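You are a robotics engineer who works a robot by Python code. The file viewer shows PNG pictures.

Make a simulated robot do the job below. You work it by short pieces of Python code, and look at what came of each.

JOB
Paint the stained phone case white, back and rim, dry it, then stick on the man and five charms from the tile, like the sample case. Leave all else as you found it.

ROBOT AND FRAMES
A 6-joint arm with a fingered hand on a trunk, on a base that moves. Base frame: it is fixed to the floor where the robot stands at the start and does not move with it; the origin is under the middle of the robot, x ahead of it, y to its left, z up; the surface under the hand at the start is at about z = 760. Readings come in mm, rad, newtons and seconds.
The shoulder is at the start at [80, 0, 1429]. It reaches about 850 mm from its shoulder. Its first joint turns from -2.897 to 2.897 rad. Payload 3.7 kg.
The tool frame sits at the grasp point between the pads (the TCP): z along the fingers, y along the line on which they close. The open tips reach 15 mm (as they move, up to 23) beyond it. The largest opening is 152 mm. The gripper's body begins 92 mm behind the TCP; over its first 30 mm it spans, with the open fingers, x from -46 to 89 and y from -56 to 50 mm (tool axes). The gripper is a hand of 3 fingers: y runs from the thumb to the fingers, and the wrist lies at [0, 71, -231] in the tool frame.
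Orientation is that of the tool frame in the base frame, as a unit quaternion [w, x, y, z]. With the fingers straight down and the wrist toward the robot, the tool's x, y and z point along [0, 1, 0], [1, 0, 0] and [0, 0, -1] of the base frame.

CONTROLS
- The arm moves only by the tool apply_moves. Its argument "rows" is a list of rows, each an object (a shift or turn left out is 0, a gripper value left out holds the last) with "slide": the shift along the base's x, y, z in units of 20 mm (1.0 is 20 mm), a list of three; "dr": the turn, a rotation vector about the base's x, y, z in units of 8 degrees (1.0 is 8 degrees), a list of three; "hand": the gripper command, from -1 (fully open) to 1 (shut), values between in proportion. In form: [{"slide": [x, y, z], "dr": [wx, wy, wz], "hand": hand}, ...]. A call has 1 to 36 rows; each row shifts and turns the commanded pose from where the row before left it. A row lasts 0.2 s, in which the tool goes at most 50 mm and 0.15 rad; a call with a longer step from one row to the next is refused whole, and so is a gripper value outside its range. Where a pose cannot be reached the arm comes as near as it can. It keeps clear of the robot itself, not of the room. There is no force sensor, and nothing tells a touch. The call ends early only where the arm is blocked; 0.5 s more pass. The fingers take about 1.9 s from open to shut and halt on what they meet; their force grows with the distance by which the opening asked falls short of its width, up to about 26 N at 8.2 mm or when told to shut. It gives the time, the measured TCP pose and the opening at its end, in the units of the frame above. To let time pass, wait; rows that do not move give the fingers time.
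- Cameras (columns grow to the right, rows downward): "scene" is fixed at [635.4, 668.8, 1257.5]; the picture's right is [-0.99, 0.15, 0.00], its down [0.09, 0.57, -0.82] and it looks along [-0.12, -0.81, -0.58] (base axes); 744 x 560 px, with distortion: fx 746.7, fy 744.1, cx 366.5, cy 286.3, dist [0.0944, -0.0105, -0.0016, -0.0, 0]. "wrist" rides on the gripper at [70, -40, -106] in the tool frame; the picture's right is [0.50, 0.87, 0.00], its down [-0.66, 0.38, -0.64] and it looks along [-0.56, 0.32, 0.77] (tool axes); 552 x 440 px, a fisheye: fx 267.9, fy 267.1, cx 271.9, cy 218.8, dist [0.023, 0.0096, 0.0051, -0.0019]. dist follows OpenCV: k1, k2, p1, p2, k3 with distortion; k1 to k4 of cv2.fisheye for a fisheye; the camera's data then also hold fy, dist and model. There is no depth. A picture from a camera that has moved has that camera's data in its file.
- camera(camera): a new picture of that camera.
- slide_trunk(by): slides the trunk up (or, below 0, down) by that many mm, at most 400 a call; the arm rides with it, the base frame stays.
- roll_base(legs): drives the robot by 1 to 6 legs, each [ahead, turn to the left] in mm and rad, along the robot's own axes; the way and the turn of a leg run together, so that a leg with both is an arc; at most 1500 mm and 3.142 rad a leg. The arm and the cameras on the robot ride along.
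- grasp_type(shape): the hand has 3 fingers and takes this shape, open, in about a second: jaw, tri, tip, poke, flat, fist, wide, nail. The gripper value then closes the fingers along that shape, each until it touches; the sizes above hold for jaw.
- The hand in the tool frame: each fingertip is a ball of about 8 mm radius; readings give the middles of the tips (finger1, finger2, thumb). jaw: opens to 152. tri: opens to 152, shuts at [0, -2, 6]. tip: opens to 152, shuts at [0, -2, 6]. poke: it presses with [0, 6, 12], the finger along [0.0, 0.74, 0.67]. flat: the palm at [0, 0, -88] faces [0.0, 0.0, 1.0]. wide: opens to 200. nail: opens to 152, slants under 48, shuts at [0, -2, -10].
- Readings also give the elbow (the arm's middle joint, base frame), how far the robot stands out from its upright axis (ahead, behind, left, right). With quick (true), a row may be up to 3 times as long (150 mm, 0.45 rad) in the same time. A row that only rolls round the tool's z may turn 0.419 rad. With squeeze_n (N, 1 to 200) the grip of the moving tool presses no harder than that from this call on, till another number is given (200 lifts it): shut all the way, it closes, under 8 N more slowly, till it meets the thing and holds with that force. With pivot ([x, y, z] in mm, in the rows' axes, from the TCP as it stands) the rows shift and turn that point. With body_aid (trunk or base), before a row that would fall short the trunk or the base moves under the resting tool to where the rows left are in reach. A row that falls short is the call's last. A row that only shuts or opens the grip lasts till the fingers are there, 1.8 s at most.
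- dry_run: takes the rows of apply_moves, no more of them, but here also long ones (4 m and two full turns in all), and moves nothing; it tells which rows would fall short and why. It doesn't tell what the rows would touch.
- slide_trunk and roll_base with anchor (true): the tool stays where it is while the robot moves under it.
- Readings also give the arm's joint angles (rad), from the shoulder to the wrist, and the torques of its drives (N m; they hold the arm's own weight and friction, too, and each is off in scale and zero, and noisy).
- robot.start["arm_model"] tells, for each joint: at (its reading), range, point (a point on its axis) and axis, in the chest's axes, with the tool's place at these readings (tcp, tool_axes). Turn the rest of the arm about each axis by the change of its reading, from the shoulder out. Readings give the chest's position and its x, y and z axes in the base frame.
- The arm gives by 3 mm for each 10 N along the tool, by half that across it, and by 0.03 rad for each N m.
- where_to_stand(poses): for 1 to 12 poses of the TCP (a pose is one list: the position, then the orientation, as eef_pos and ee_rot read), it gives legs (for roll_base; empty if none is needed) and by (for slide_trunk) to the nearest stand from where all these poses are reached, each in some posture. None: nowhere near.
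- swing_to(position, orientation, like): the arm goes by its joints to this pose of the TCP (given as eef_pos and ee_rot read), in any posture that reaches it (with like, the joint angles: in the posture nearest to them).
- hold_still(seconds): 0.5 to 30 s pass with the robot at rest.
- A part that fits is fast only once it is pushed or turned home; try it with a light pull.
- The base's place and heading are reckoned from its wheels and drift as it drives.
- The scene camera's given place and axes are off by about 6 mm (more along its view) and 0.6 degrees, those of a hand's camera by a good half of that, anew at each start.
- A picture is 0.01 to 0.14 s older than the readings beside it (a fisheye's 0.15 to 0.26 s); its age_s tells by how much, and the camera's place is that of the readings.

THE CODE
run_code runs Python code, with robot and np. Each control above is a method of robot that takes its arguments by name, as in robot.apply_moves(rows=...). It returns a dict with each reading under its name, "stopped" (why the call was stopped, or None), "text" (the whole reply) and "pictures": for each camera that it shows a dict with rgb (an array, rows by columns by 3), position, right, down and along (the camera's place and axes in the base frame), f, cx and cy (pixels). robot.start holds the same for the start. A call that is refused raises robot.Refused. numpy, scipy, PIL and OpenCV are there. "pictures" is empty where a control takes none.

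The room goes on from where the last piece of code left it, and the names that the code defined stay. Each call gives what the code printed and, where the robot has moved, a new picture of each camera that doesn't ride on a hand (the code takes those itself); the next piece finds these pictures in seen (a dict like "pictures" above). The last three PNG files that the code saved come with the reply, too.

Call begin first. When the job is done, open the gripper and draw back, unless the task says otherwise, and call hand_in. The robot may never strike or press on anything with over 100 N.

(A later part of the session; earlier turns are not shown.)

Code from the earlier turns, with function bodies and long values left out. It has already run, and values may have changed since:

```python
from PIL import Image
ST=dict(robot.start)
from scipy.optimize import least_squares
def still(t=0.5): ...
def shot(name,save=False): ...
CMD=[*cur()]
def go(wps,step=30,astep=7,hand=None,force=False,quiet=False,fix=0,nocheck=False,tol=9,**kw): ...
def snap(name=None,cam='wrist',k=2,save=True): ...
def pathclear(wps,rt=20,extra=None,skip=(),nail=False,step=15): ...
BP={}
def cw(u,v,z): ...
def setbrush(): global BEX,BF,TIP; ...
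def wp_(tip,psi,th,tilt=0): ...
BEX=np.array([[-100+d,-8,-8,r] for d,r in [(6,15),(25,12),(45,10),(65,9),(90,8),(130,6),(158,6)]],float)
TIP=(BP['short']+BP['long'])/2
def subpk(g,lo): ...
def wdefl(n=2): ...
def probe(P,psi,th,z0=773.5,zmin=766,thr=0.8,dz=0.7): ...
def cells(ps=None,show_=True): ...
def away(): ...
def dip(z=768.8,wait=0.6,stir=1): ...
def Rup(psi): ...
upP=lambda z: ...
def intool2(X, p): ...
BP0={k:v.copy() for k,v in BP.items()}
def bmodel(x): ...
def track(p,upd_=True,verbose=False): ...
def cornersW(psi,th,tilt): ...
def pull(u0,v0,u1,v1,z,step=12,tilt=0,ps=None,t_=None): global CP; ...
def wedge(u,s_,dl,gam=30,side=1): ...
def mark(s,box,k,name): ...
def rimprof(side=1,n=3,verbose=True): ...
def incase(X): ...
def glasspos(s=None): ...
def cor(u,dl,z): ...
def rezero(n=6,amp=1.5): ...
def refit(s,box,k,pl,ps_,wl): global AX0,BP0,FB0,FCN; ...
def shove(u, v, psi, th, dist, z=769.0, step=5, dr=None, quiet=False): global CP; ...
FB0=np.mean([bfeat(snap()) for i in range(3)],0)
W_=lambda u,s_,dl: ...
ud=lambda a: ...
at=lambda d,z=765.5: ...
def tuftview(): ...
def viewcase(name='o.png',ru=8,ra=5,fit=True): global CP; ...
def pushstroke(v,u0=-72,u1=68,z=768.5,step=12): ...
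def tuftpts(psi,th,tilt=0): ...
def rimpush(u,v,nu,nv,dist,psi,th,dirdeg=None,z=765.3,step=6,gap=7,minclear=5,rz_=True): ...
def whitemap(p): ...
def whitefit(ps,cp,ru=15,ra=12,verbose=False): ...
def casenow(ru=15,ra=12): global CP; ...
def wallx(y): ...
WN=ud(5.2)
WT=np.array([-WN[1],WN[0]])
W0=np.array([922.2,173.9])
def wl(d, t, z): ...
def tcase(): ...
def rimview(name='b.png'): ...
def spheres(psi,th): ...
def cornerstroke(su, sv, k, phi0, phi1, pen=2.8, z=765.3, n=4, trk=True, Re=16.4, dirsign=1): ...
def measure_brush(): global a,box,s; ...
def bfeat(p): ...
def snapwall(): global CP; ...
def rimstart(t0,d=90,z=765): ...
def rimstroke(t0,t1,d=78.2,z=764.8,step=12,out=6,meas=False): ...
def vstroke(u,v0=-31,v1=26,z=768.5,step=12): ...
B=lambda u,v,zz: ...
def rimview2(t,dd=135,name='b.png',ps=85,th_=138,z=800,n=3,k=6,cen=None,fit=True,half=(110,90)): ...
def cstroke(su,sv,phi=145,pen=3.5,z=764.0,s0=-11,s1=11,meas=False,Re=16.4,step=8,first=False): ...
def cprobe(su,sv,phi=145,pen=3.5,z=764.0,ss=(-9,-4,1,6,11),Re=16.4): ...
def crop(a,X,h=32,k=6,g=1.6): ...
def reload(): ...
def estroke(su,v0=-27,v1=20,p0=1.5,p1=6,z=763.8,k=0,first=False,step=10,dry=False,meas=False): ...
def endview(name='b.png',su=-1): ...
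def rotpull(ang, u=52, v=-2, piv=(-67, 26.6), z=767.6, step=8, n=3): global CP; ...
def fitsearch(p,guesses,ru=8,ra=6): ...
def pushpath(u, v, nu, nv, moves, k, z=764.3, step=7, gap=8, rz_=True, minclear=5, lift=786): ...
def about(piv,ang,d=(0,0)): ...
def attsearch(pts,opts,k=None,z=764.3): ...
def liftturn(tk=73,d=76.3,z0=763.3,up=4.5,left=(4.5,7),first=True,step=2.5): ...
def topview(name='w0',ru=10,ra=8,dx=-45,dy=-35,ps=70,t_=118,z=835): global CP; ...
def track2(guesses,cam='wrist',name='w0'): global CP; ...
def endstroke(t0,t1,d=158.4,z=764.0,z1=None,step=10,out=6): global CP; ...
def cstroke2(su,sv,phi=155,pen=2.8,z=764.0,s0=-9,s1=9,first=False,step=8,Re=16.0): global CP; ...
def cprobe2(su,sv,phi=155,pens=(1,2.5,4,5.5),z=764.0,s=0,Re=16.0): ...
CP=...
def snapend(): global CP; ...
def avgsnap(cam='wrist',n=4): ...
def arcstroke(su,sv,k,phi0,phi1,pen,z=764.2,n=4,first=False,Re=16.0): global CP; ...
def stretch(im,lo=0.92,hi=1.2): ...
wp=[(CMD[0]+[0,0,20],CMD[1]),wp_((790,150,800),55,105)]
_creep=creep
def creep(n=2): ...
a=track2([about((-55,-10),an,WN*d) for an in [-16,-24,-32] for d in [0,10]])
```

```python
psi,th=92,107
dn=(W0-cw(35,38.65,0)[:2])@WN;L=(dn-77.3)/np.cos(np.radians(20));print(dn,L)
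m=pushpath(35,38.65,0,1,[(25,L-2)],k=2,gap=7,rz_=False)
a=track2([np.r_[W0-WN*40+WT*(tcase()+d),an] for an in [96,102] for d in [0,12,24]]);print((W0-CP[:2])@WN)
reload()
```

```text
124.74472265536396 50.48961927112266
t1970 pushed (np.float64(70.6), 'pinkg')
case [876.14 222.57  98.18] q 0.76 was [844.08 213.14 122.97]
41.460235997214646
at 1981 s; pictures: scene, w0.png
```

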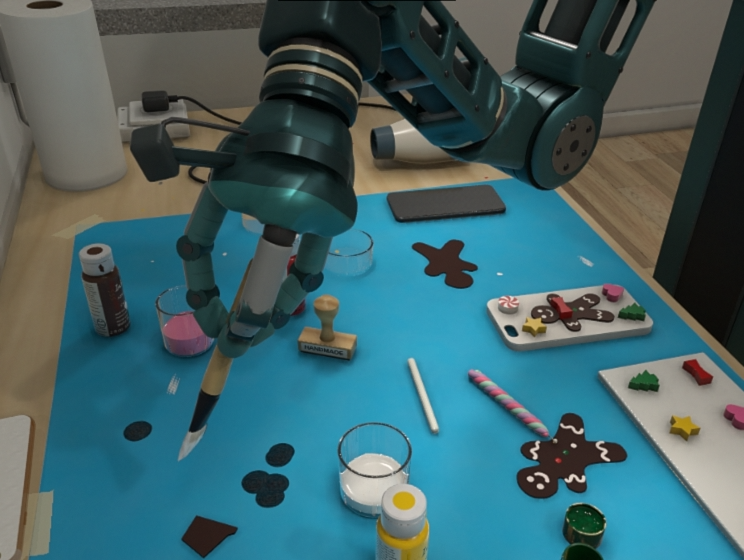

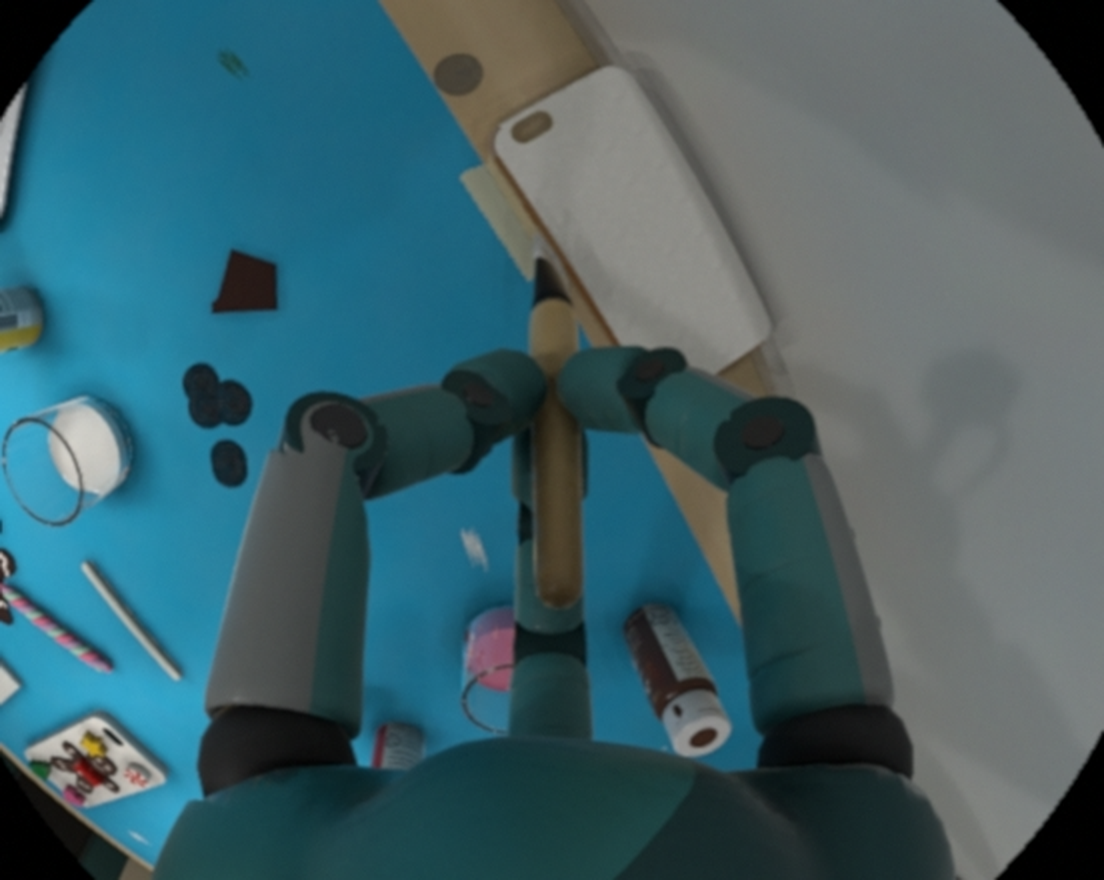

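```python
psi,th=92,107;snapwall()
print(pathclear([wl(115,tcase()+50,830),wl(90,tcase()+50,772),wl(78,tcase()-85,764)],12,BEX[1:])[:2])
rimstart(52,z=764.3)
print(rimstroke(54,-22,d=77.8,z=764.3,meas=True),CP)
print(rimstroke(-76,0,d=77.8,z=764.3,meas=True),CP)
print(rimstroke(54,-22,d=77.8,z=764.3),CP)
print(rimstroke(-76,0,d=77.8,z=764.3),CP)
a=rimview2(-25,dd=175,z=830,ps=95,th_=140,fit=False)
```

```text
((np.float64(23.5), 'brown', 14, array([818., 102., 864.])), np.float64(0.0))
rezero [-1.45  0.21 -0.64] [0.11 0.06 0.09] sd [0.53 0.77 0.75]
creep TIP [  0.9   0.6 110. ] res 1.1
(np.float64(-15.3), array([-1.95, -0.23, -0.48])) [879.47 207.56  95.62]
(np.float64(3.6), array([-3.42,  0.53, -0.73])) [880.19 211.24  95.63]
(np.float64(-4.9), None) [880.54 206.37  95.36]
(np.float64(6.8), None) [880.44 213.15  95.49]
at 2006 s; pictures: scene, b.png
```

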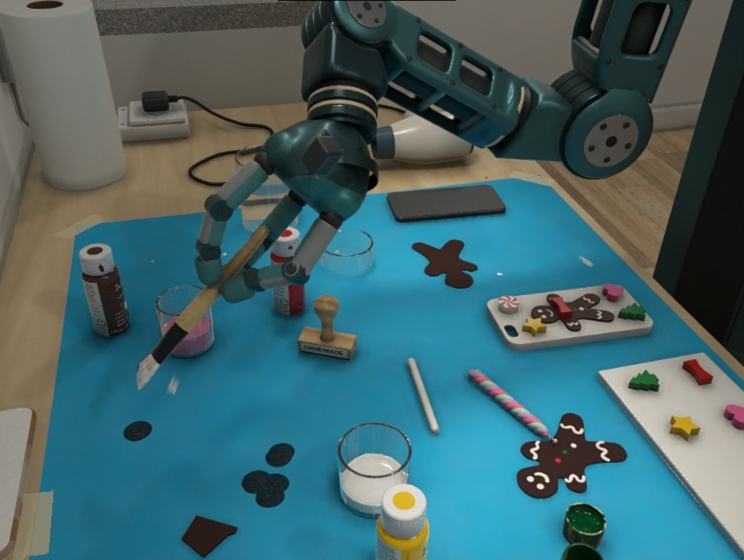

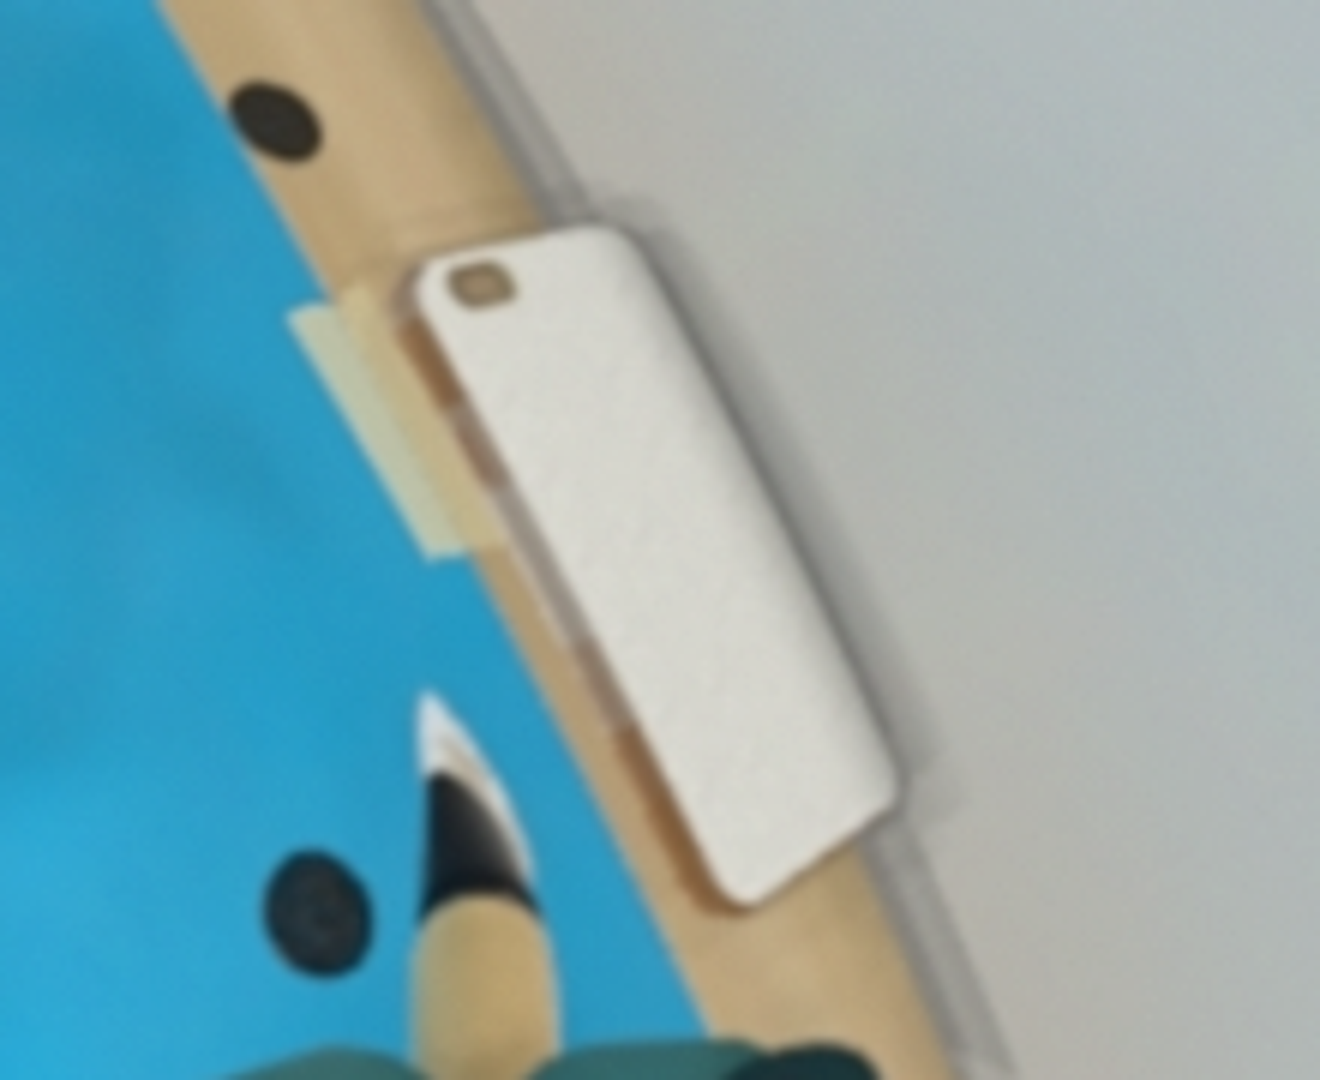

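```python
def rimstroke2(t0,t1,d0=76.6,d1=77.6,z=764.3,step=11,out=7,meas=False):
    snapwall();tc=tcase();sg=np.sign(t1-t0)
    wp=[(*wl(d0+out,tc+t0,z+0.5),30),(*wl(d0+2,tc+t0,z),6),(*wl(d0,tc+t0+sg*1,z),6)];wp2=[(*wl(d1,tc+t1,z),step)]
    ex=[(*wl(d1+out,tc+t1+sg*2,z+0.5),8)];dd=None
    if meas:
        go(wp,quiet=True);still();a=wdefl(1);go(wp2,quiet=True);still();b=wdefl(1);go(ex,quiet=True);still();c=wdefl(1);dd=(np.round((c-a)[0],1),np.round((c-b)[0],1))
    else: go(wp+wp2+ex,quiet=True);still()
    t_=tcase();casenow(14,3);return round(tcase()-t_,1),dd
rimstart(-70,z=764.3)
print(rimstroke2(-76,-30,meas=True),CP)
print(rimstroke2(55,15,meas=True),CP)
print(rimstroke2(-76,-30,meas=True),CP)
print(rimstroke2(55,15,meas=True),CP)
a=rimview2(-25,dd=175,z=830,ps=95,th_=140,fit=False)
```

```text
Traceback (most recent call last):
  File "code234", line 9, in <module>
    rimstart(-70,z=764.3)
    ~~~~~~~~^^^^^^^^^^^^^
  File "code186", line 7, in rimstart
    go(wp+[wl(d,tc+t0,785),(*wl(d,tc+t0,772),10)],step=25,quiet=True);rezero(4);print('creep',creep());go([wl(d,tc+t0,z+0.5)],step=4,quiet=True)
    ~~^^^^^^^^^^^^^^^^^^^^^^^^^^^^^^^^^^^^^^^^^^^^^^^^^^^^^^^^^^^^^^^
  File "code31", line 9, in go
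    if 'would fall short' in d and not force: raise Exception(d['would fall short'])
                                              ^^^^^^^^^^^^^^^^^^^^^^^^^^^^^^^^^^^^^^
Exception: row 4, 5 (row 4: joint 5 at its end (1 is at the shoulder); short by 19.0 mm and 0.105 rad; another posture of the arm reaches the last pose; with body_aid the robot looks for a place from which the rows are in reach)
at 2006 s; pictures: scene
```

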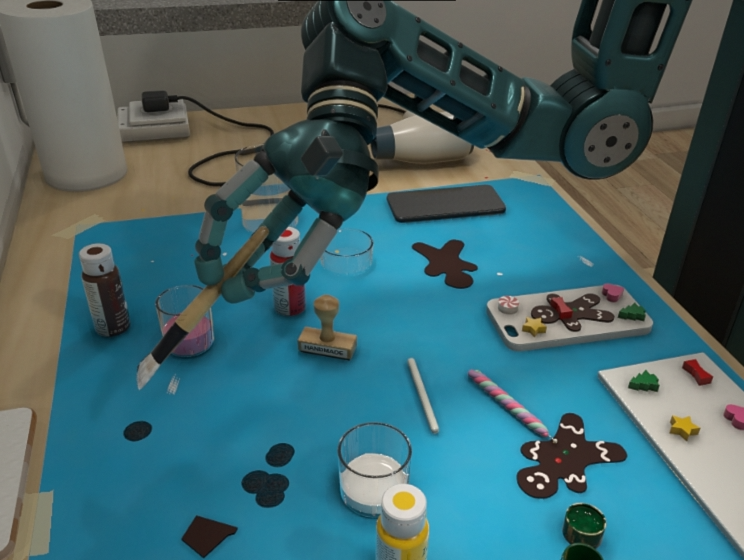

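```python
psi,th=91,111
wp=[wl(120,tcase()-30,795)];print(pathclear(wp+[wl(90,tcase()-76,780),wl(77,tcase()-76,764)],12,BEX[1:])[:2]);go(wp,step=20,quiet=True)
rimstart(-70,z=764.3)
print(rimstroke2(-76,-30,meas=True),CP)
print(rimstroke2(55,15,meas=True),CP)
print(rimstroke2(-76,-30,meas=True),CP)
print(rimstroke2(55,15,meas=True),CP)
a=rimview2(-25,dd=175,z=830,ps=95,th_=140,fit=False)
```

```text
((np.float64(22.7), 'brown', 14, array([811., 102., 862.])), np.float64(0.0))
rezero [ 1.33 -0.6   0.82] [-0.01 -0.31  0.1 ] sd [0.47 0.66 0.36]
creep TIP [  0.2  -0.2 110.3] res 0.5
(np.float64(-0.2), (np.float64(3.7), np.float64(2.6))) [880.79 212.94  95.5 ]
(np.float64(-0.8), (np.float64(2.4), np.float64(1.5))) [878.79 211.96  95.7 ]
(np.float64(-1.8), (np.float64(1.4), np.float64(0.8))) [880.38 210.34  95.5 ]
(np.float64(2.5), (np.float64(2.7), np.float64(0.9))) [880.16 212.86  95.79]
at 2036 s; pictures: scene, b.png
```

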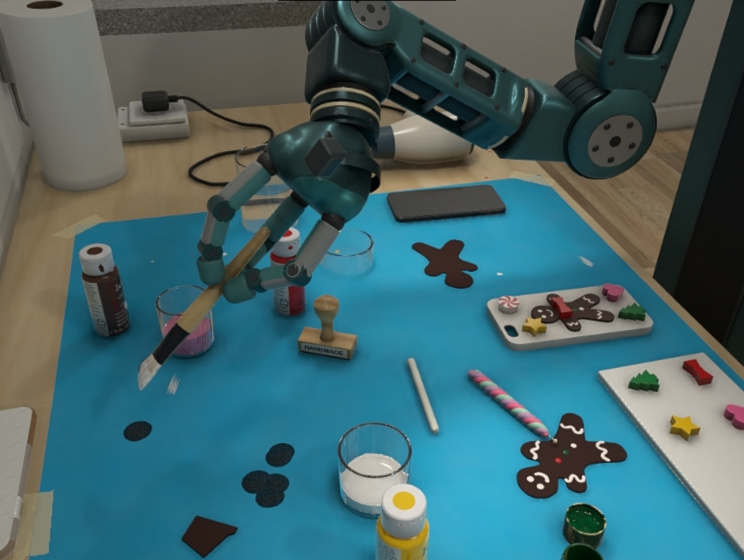

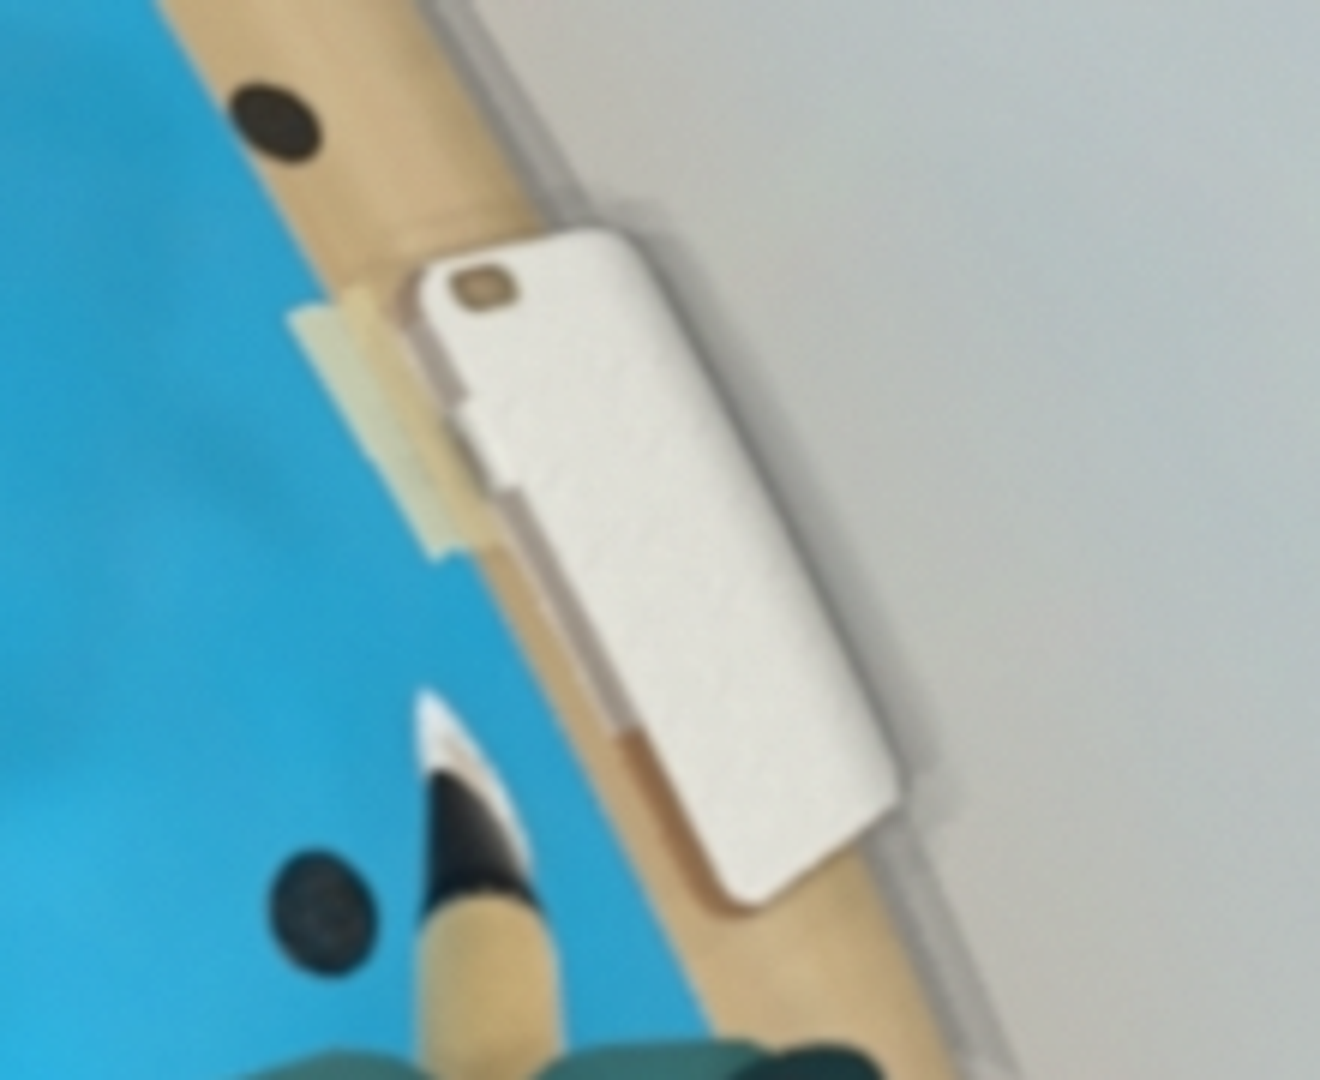

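```python
reload();psi,th=91,111
go([wl(120,tcase()-20,800)],step=25,quiet=True)
rimstart(-60,z=763.3)
for i in range(3): print(rimstroke2(-77,-5,d0=76.2,d1=76.8,z=763.2,meas=(i==0)),CP);print(rimstroke2(56,-15,d0=76.6,d1=76.8,z=763.2),CP)
a=rimview2(-25,dd=175,z=830,ps=95,th_=140,fit=False)
```

```text
rezero [ 0.19  0.54 -0.79] [-0.04 -0.05 -0.09] sd [0.86 0.62 0.83]
creep TIP [  0.7  -0.3 110.7] res 0.7
(np.float64(0.6), (np.float64(2.8), np.float64(2.3))) [879.03 213.33  95.71]
(np.float64(-6.9), None) [880.79 206.57  95.42]
(np.float64(3.9), None) [876.53 210.12  92.89]
(np.float64(-2.3), None) [879.17 208.05  95.67]
(np.float64(7.0), None) [880.44 215.22  95.62]
(np.float64(-1.7), None) [879.76 213.48  95.65]
at 2081 s; pictures: scene, b.png
```

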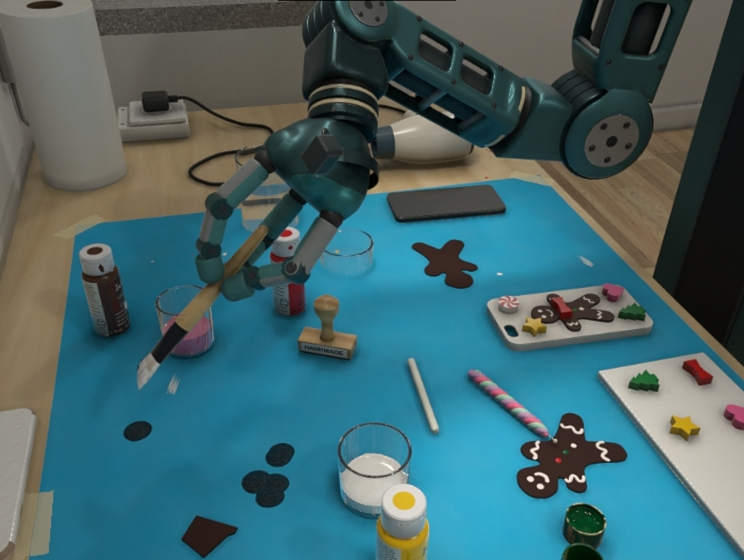

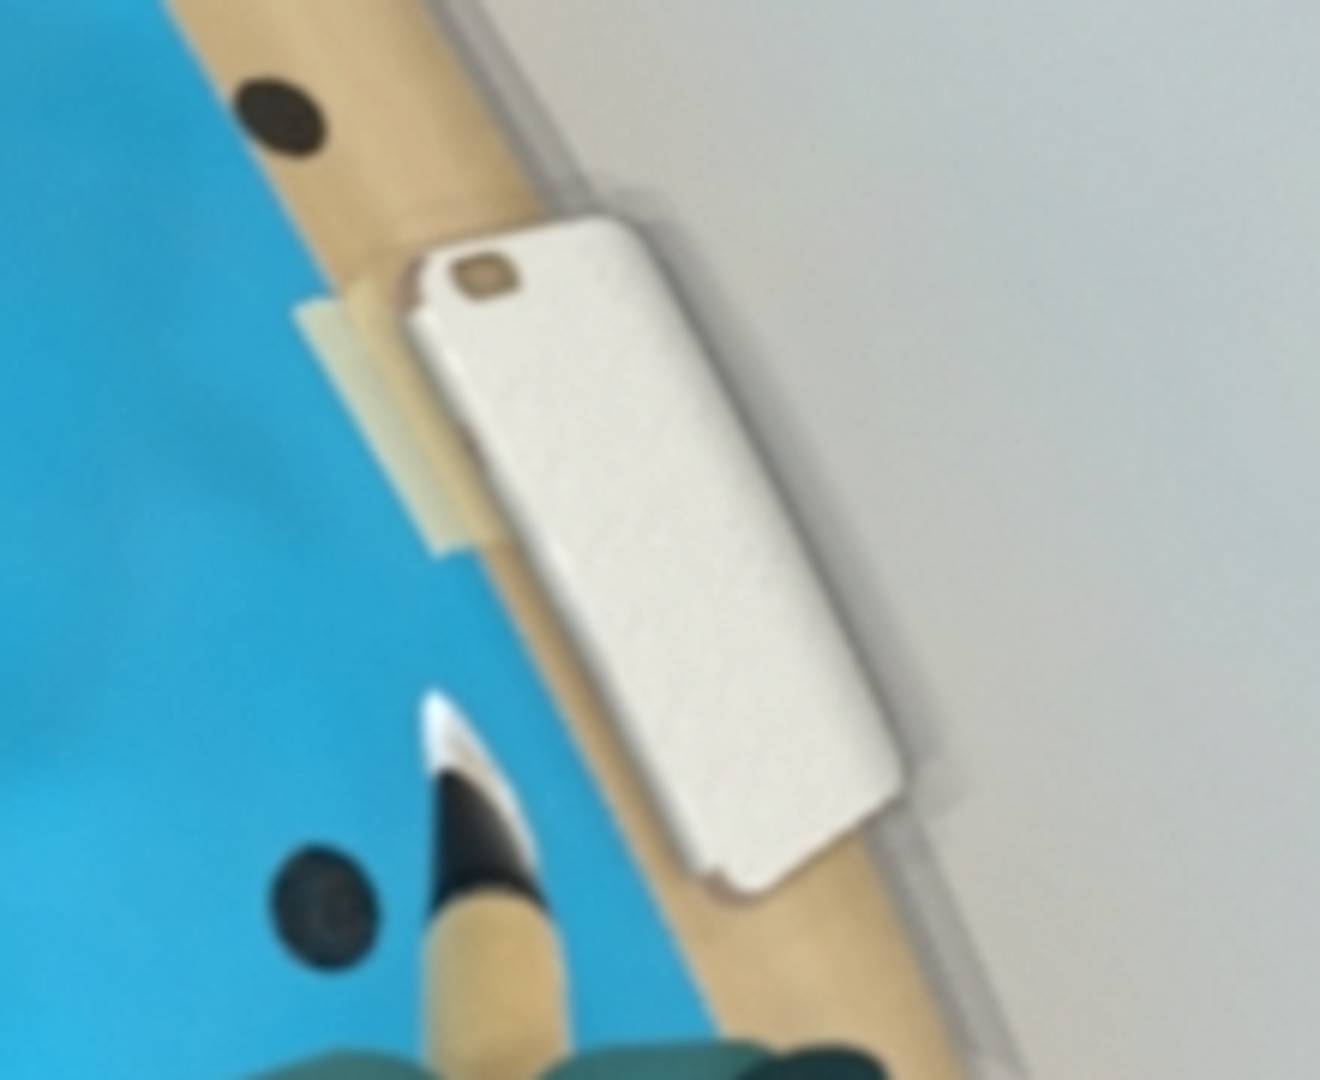

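```python
psi,th=67,107;ims=[];snapwall()
go([wl(125,tcase()+70,800)],step=25,quiet=True)
for i in range(6):
    snapwall();a=cstroke2(1,1,phi=157,pen=4.6,z=763.3,first=(i==0));ims.append(crop(a,cw(75,30,765),h=50,k=6,g=1.4))
Image.fromarray(np.vstack([np.hstack(ims[:3]),np.hstack(ims[3:])])).save('b.png')
```

```text
rezero [ 0.64 -0.64  1.58] [ 0.22  0.36 -0.04] sd [0.74 1.06 0.11]
TIP [  0.2  -0.2 111.2] res 0.5
t2091 [-0.05  1.16  0.32] [879.74 214.64  95.52] 0.41
t2094 [-0.1  -2.65  0.44] [879.59 211.99  95.64] 0.43
t2097 [ 0.55 -3.97  0.54] [880.47 208.05  95.74] 0.41
t2100 [-1.12 -3.13  2.21] [879.16 204.9   97.41] 0.53
t2103 [-0.39 -7.07  2.65] [880.17 197.97  97.85] 0.50
t2106 [-1.89 -0.96  2.02] [879.3  197.09  97.22] 0.56
at 2106 s; pictures: scene, b.png
```

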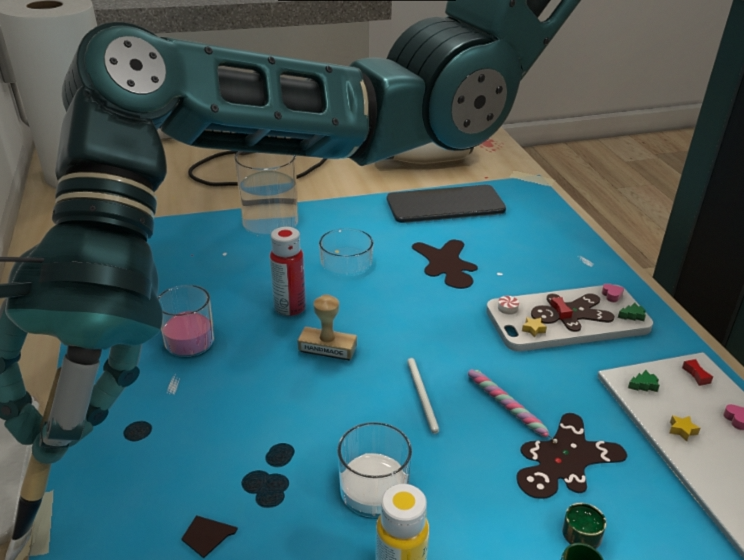

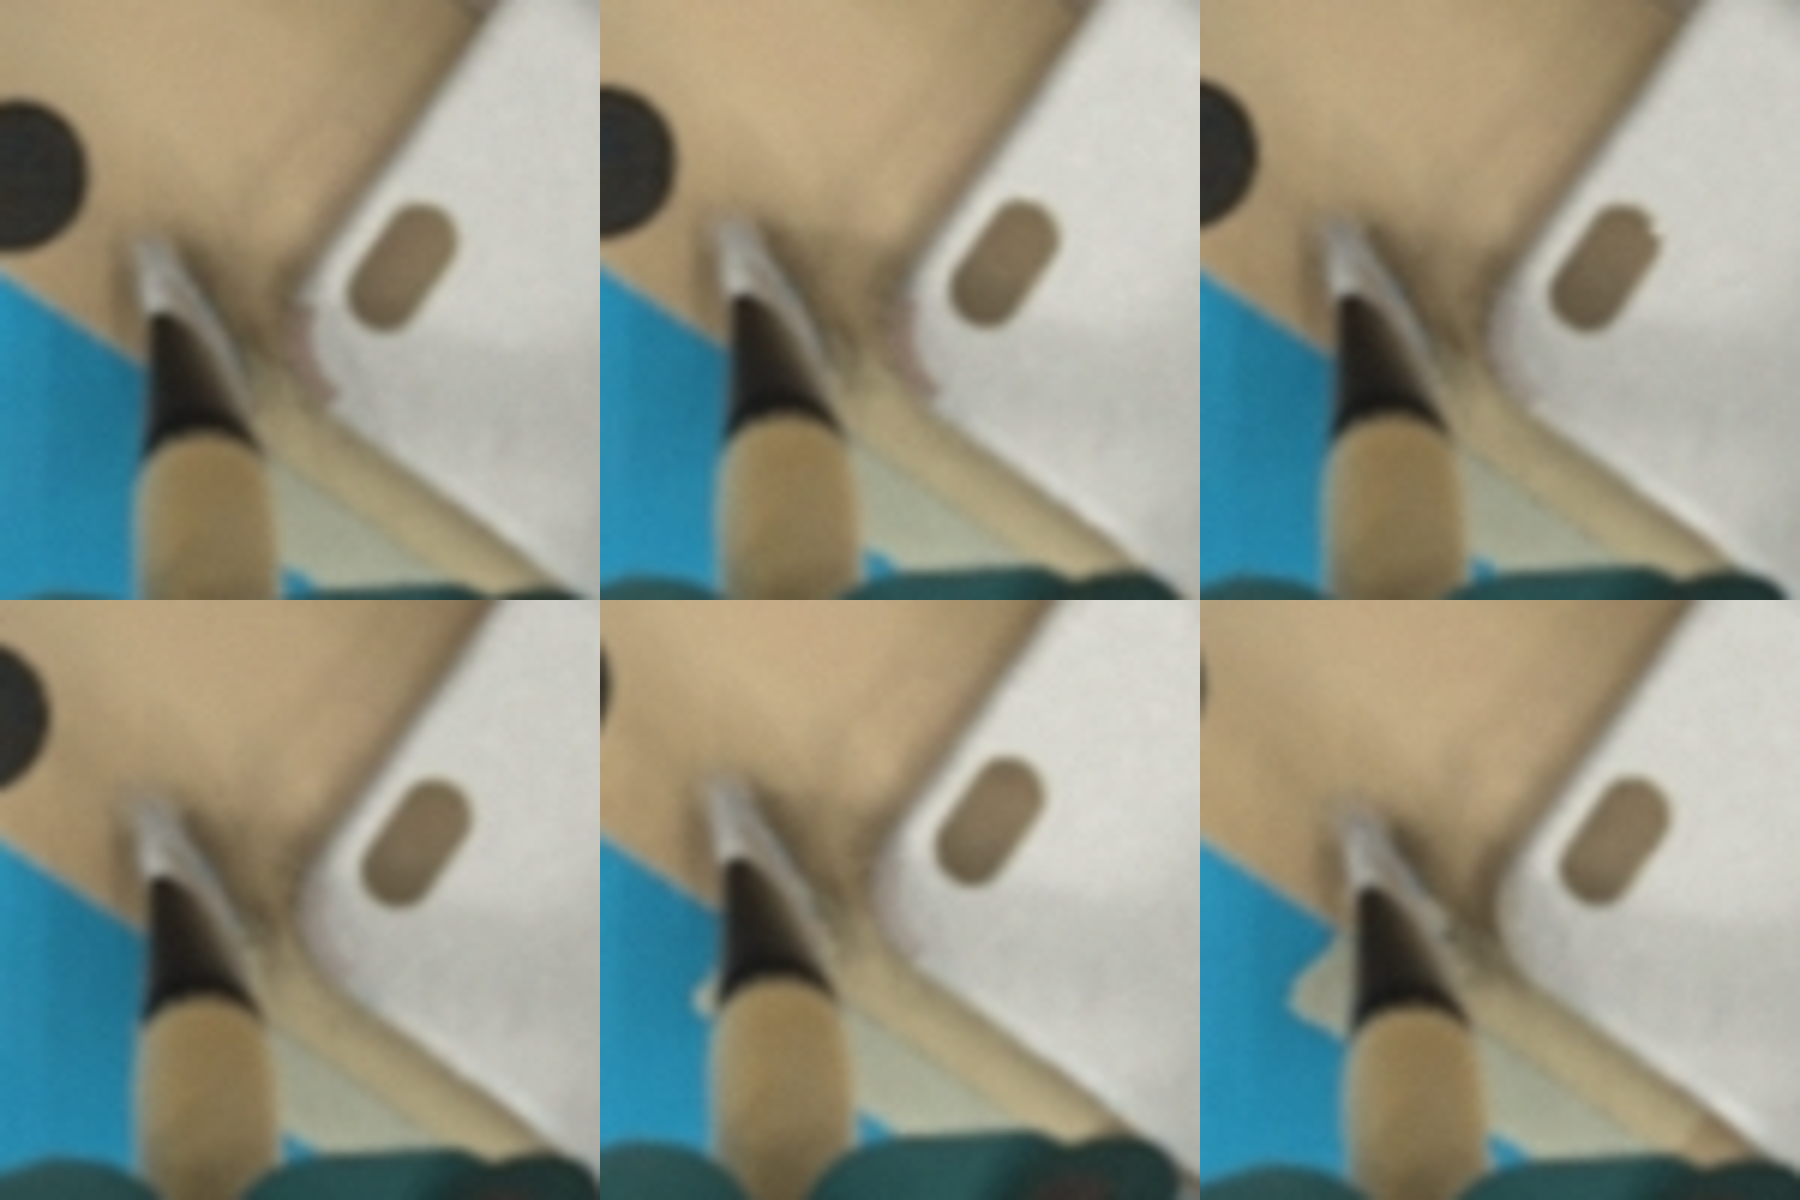

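```python
for i in range(2):
    snapwall();a=cstroke2(1,1,phi=160,pen=4.8,z=763.4)
reload();psi,th=91,111;snapwall()
go([wl(120,tcase()-20,800)],step=25,quiet=True)
print(pathclear([wl(90,tcase()-60,780),wl(76,tcase()-80,764)],12,BEX[1:])[:2])
rimstart(-50,z=763.3)
for i in range(2): print(rimstroke2(-76,-5,d0=76.2,d1=76.6,z=763.3),CP)
print(rimstroke2(56,-5,d0=76.6,d1=76.8,z=763.3),CP)
a=rimview2(-15,dd=175,z=830,ps=95,th_=140,fit=False,n=6)
```

```text
t2109 [-0.92 -1.21  2.21] [880.34 196.06  97.41] 0.53
t2112 [-0.74  0.3   2.37] [880.63 196.45  97.57] 0.51
((np.float64(10.5), 'brown', 14, array([814.,  81., 863.])), np.float64(0.0))
rezero [-0.8  -0.1  -2.05] [-0.02 -0.42  0.04] sd [0.57 1.11 0.23]
creep TIP [  0.2  -0.4 111.4] res 0.4
(np.float64(0.4), None) [877.77 196.61  95.15]
(np.float64(0.2), None) [880.31 197.02  95.69]
(np.float64(0.0), None) [881.22 197.15  95.61]
at 2142 s; pictures: scene, b.png
```

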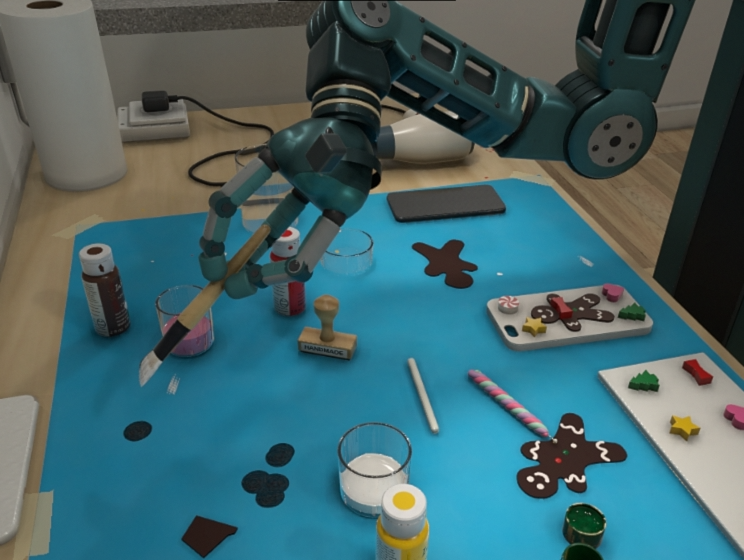

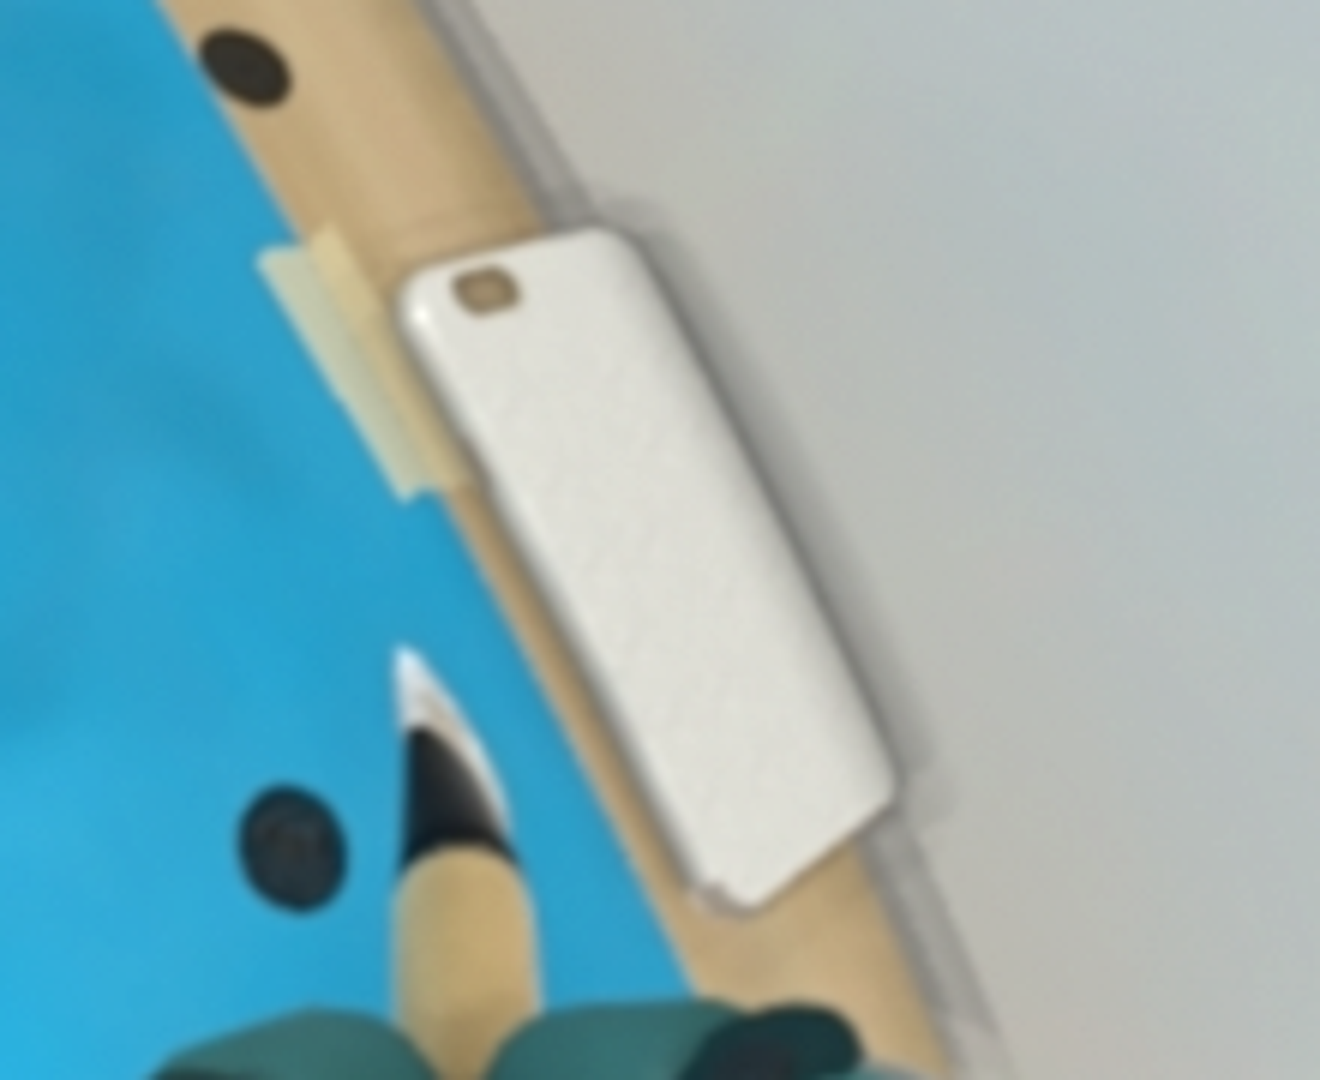

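```python
def _creep(n=2):
    F=np.median([bfeat(snap()) for i in range(n)],0);m0=bmodel([0,0,0])[1]
    r=least_squares(lambda x:np.r_[(bmodel(x)[1]-m0-(F-FB0))/0.5,x[:2]/0.02],[0.,0,0]);x=r.x;f=bmodel(x)[0];new={k:f(v) for k,v in BP0.items()}
    if np.linalg.norm((new['short']+new['long'])/2-TIP)>4: raise Exception('brush moved %s'%x)
    BP.update(new);setbrush();return 'TIP %s res %.1f'%(np.round(TIP,1),np.abs(r.fun[:4]).max()*0.5)
print(ST['finger_gap']);snapwall();psi,th=92,107
go([wl(120,tcase()+60,795)],step=25,quiet=True)
a=liftturn(tk=69,d=73.8,z0=763.0,up=5.5,left=(3,11),first=True);r=fitsearch(a,[about((67,-26.6),an) for an in [0,-8]]);print(r,CP);CP=r[0];print(creep())
a=topview()
```

```text
11.4
rezero [-0.08  0.74 -0.31] [-0.11  0.15  0.09] sd [0.62 0.69 0.71]
creep TIP [  0.2  -0.2 111.7] res 0.7
[ 0.26 -0.21  0.51] [881.53 196.94  95.71]
defl [-6.64  0.54 -1.9 ] tip [839.19 263.97 762.7 ]
defl [-8.12 -0.57 -2.42] tip [839.78 266.53 767.87]
defl [-7.04 -0.39 -2.1 ] tip [837.92 276.81 770.38]
(array([867.11, 202.52,  86.24]), 0.4158689081668854) [881.53 196.94  95.71]
TIP [ -1.6   0.2 111.9] res 0.4
case [867.09 200.96  88.77] q 0.67
at 2160 s; pictures: scene, b.png, w0.png
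```

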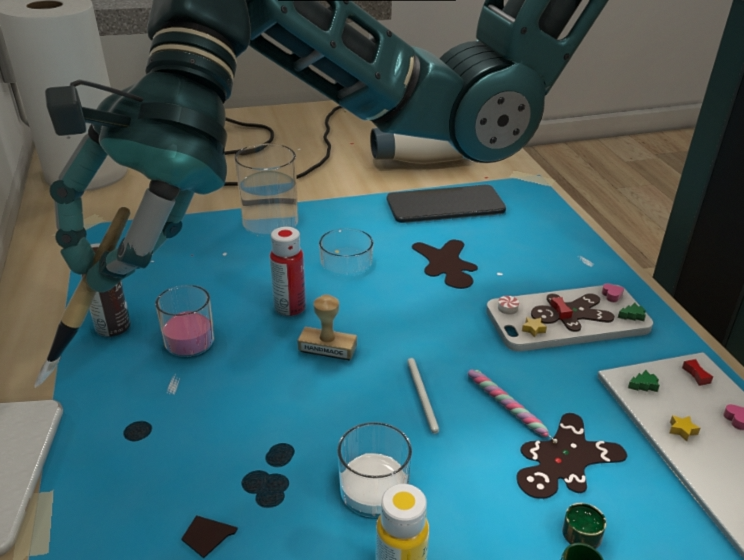

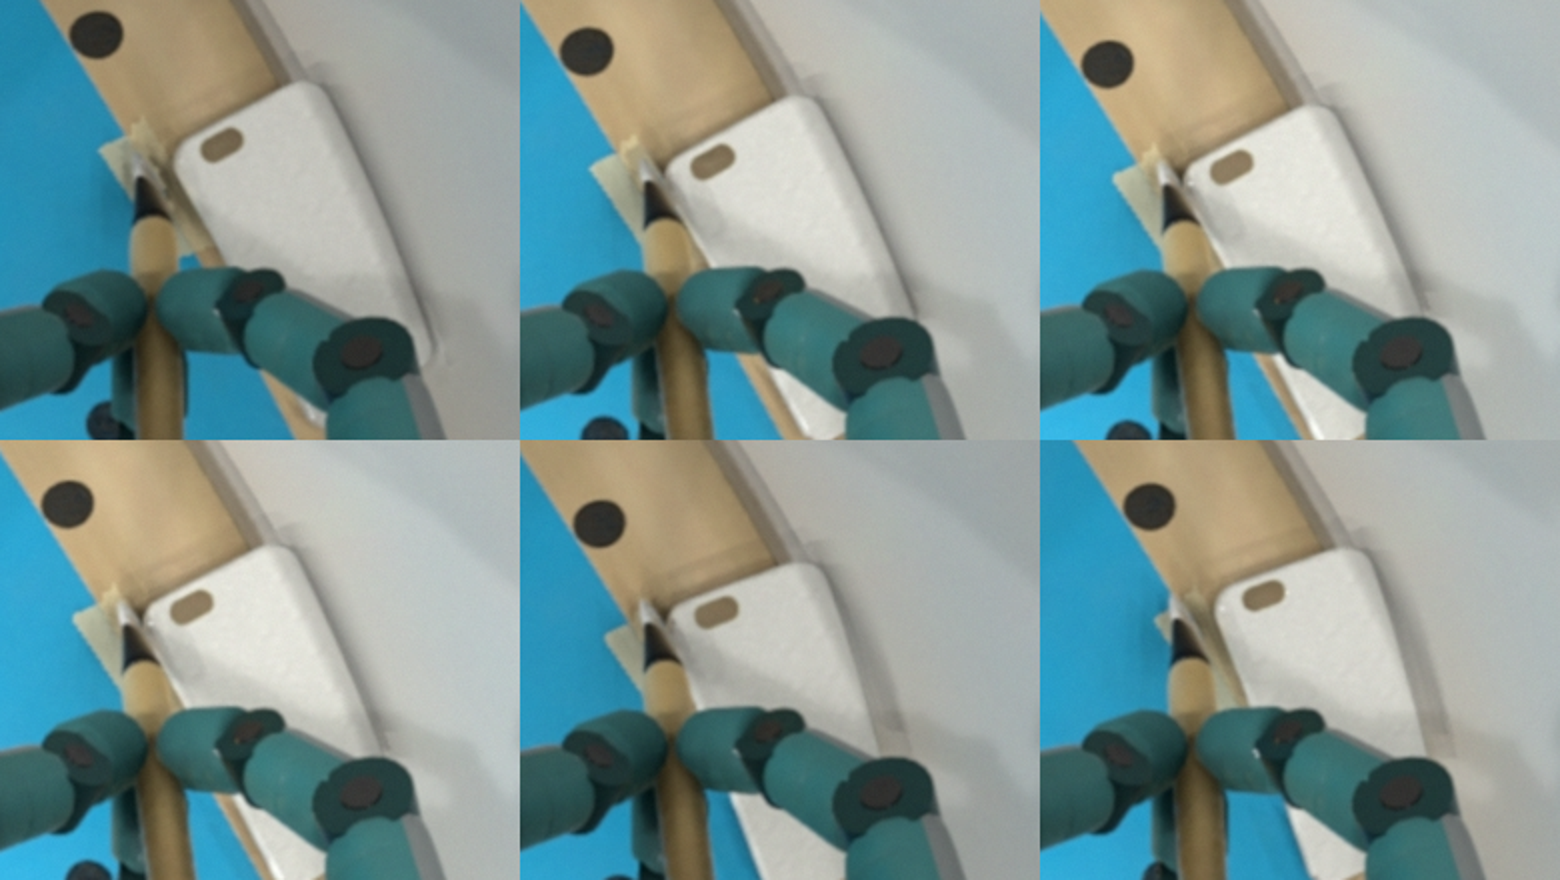

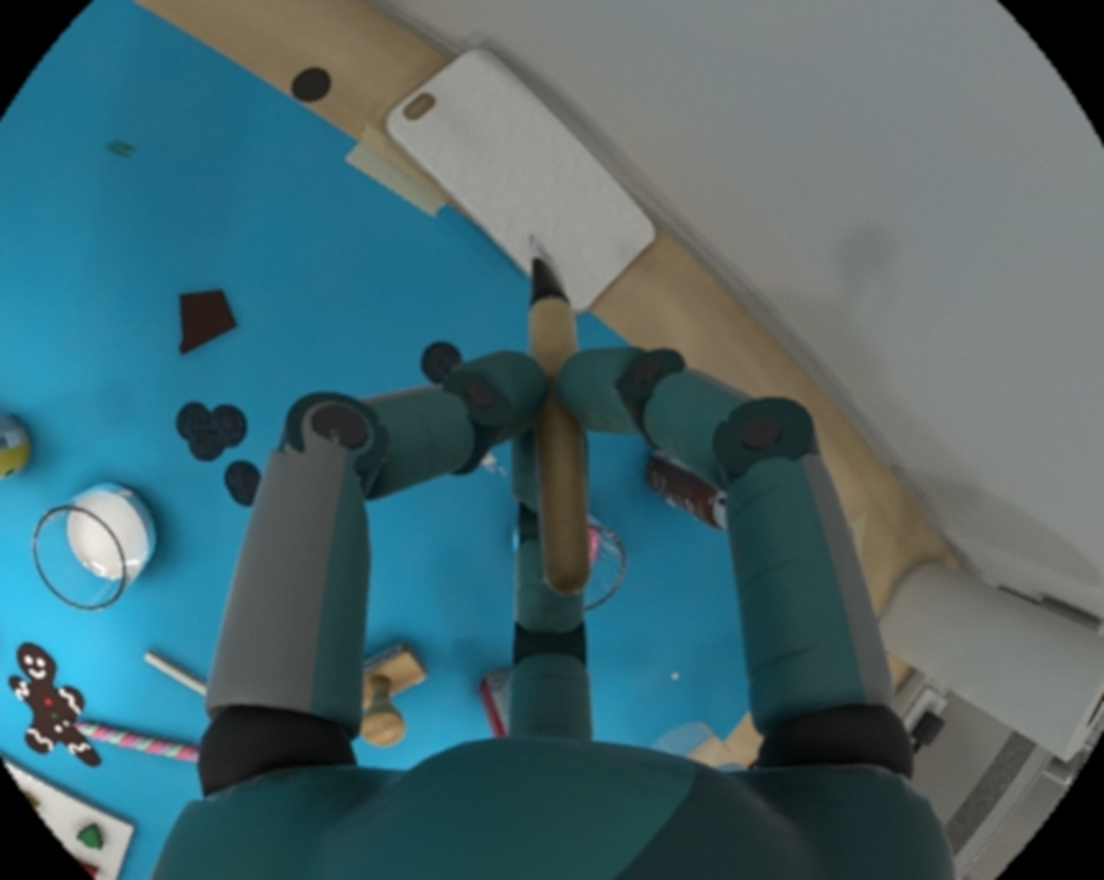

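```python
CP[2]=87.0;psi,th=58,108
m=pushpath(-79,10,-1,0,[(125,32)],k=2)
a=track2([about((67,-26.6),an,WT*d) for an in [0,-8] for d in [0,14,28]])
gapw=(W0-cw(-56,-38.65,0)[:2])@WN;print('gap',gapw)
assert gapw>21
psi,th=78,116
m=pushpath(-56,-38.65,0,-1,[(178,25),(165,25),(152,20)],k=2,gap=5,z=764.3)
a=track2([about((67,-26.6),an,WT*d) for an in [-23,-31] for d in [0,14]])
```

```text
rezero [-1.05 -0.51 -0.51] [-0.16 -0.04 -0.08] sd [1.26 0.47 0.36]
t2169 pushed (np.float64(39.8), 'brown')
case [861.74 222.2   82.25] q 0.57 was [867.09 200.96  87.  ]
gap 30.72542896725358
rezero [0.78 0.32 0.02] [0.16 0.1  0.11] sd [0.59 0.41 0.7 ]
t2178 pushed (np.float64(35.2), 'wall')
case [831.13 244.09  51.71] q 0.60 was [861.74 222.2   82.25]
at 2178 s; pictures: scene, w0.png
```

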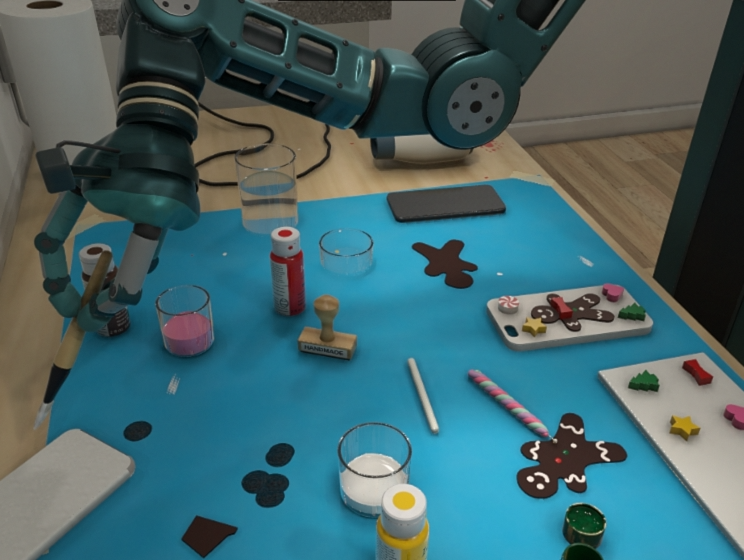

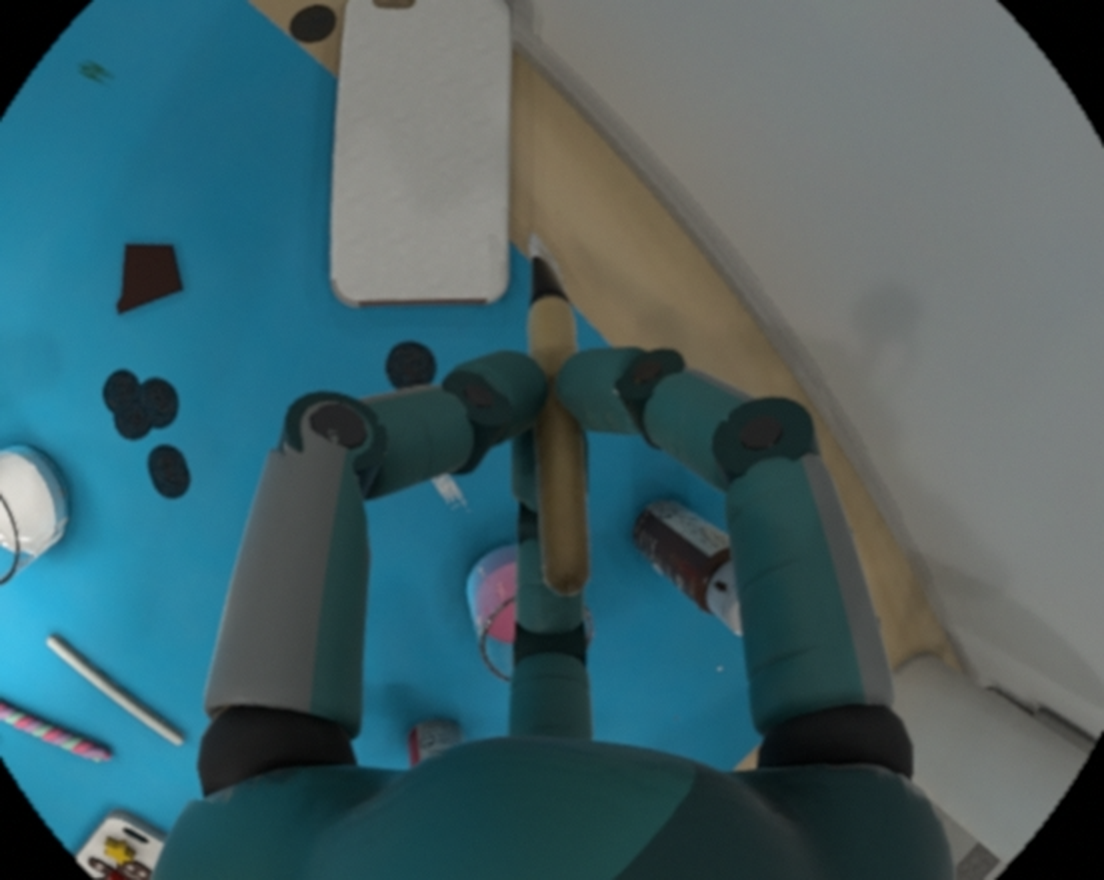

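```python
print(creep());psi,th=60,100
m=pushpath(-60,-38.65,0,-1,[(138,20),(128,14)],k=2,gap=6,rz_=False)
a=track2([about((50,-10),an,WT*d) for an in [-12,-20] for d in [0,8]])
psi,th=55,112
m=pushpath(52,38.65,0,1,[(-58,27),(-70,27)],k=0,gap=7,rz_=True)
a=track2([about((-45,10),an,-WN*d) for an in [-20,-28] for d in [0,10]])
reload()
```

```text
TIP [ -0.8  -0.5 111.9] res 0.4
t2184 pushed (np.float64(68.6), 'wall')
case [821.06 254.91  35.17] q 0.58 was [831.13 244.09  51.71]
rezero [0.48 1.1  0.61] [ 0.32 -0.14  0.14] sd [0.51 0.69 0.71]
t2193 pushed (np.float64(54.5), 'wall')
case [831.21 223.76   2.5 ] q 0.42 was [821.06 254.91  35.17]
at 2204 s; pictures: scene, w0.png
```

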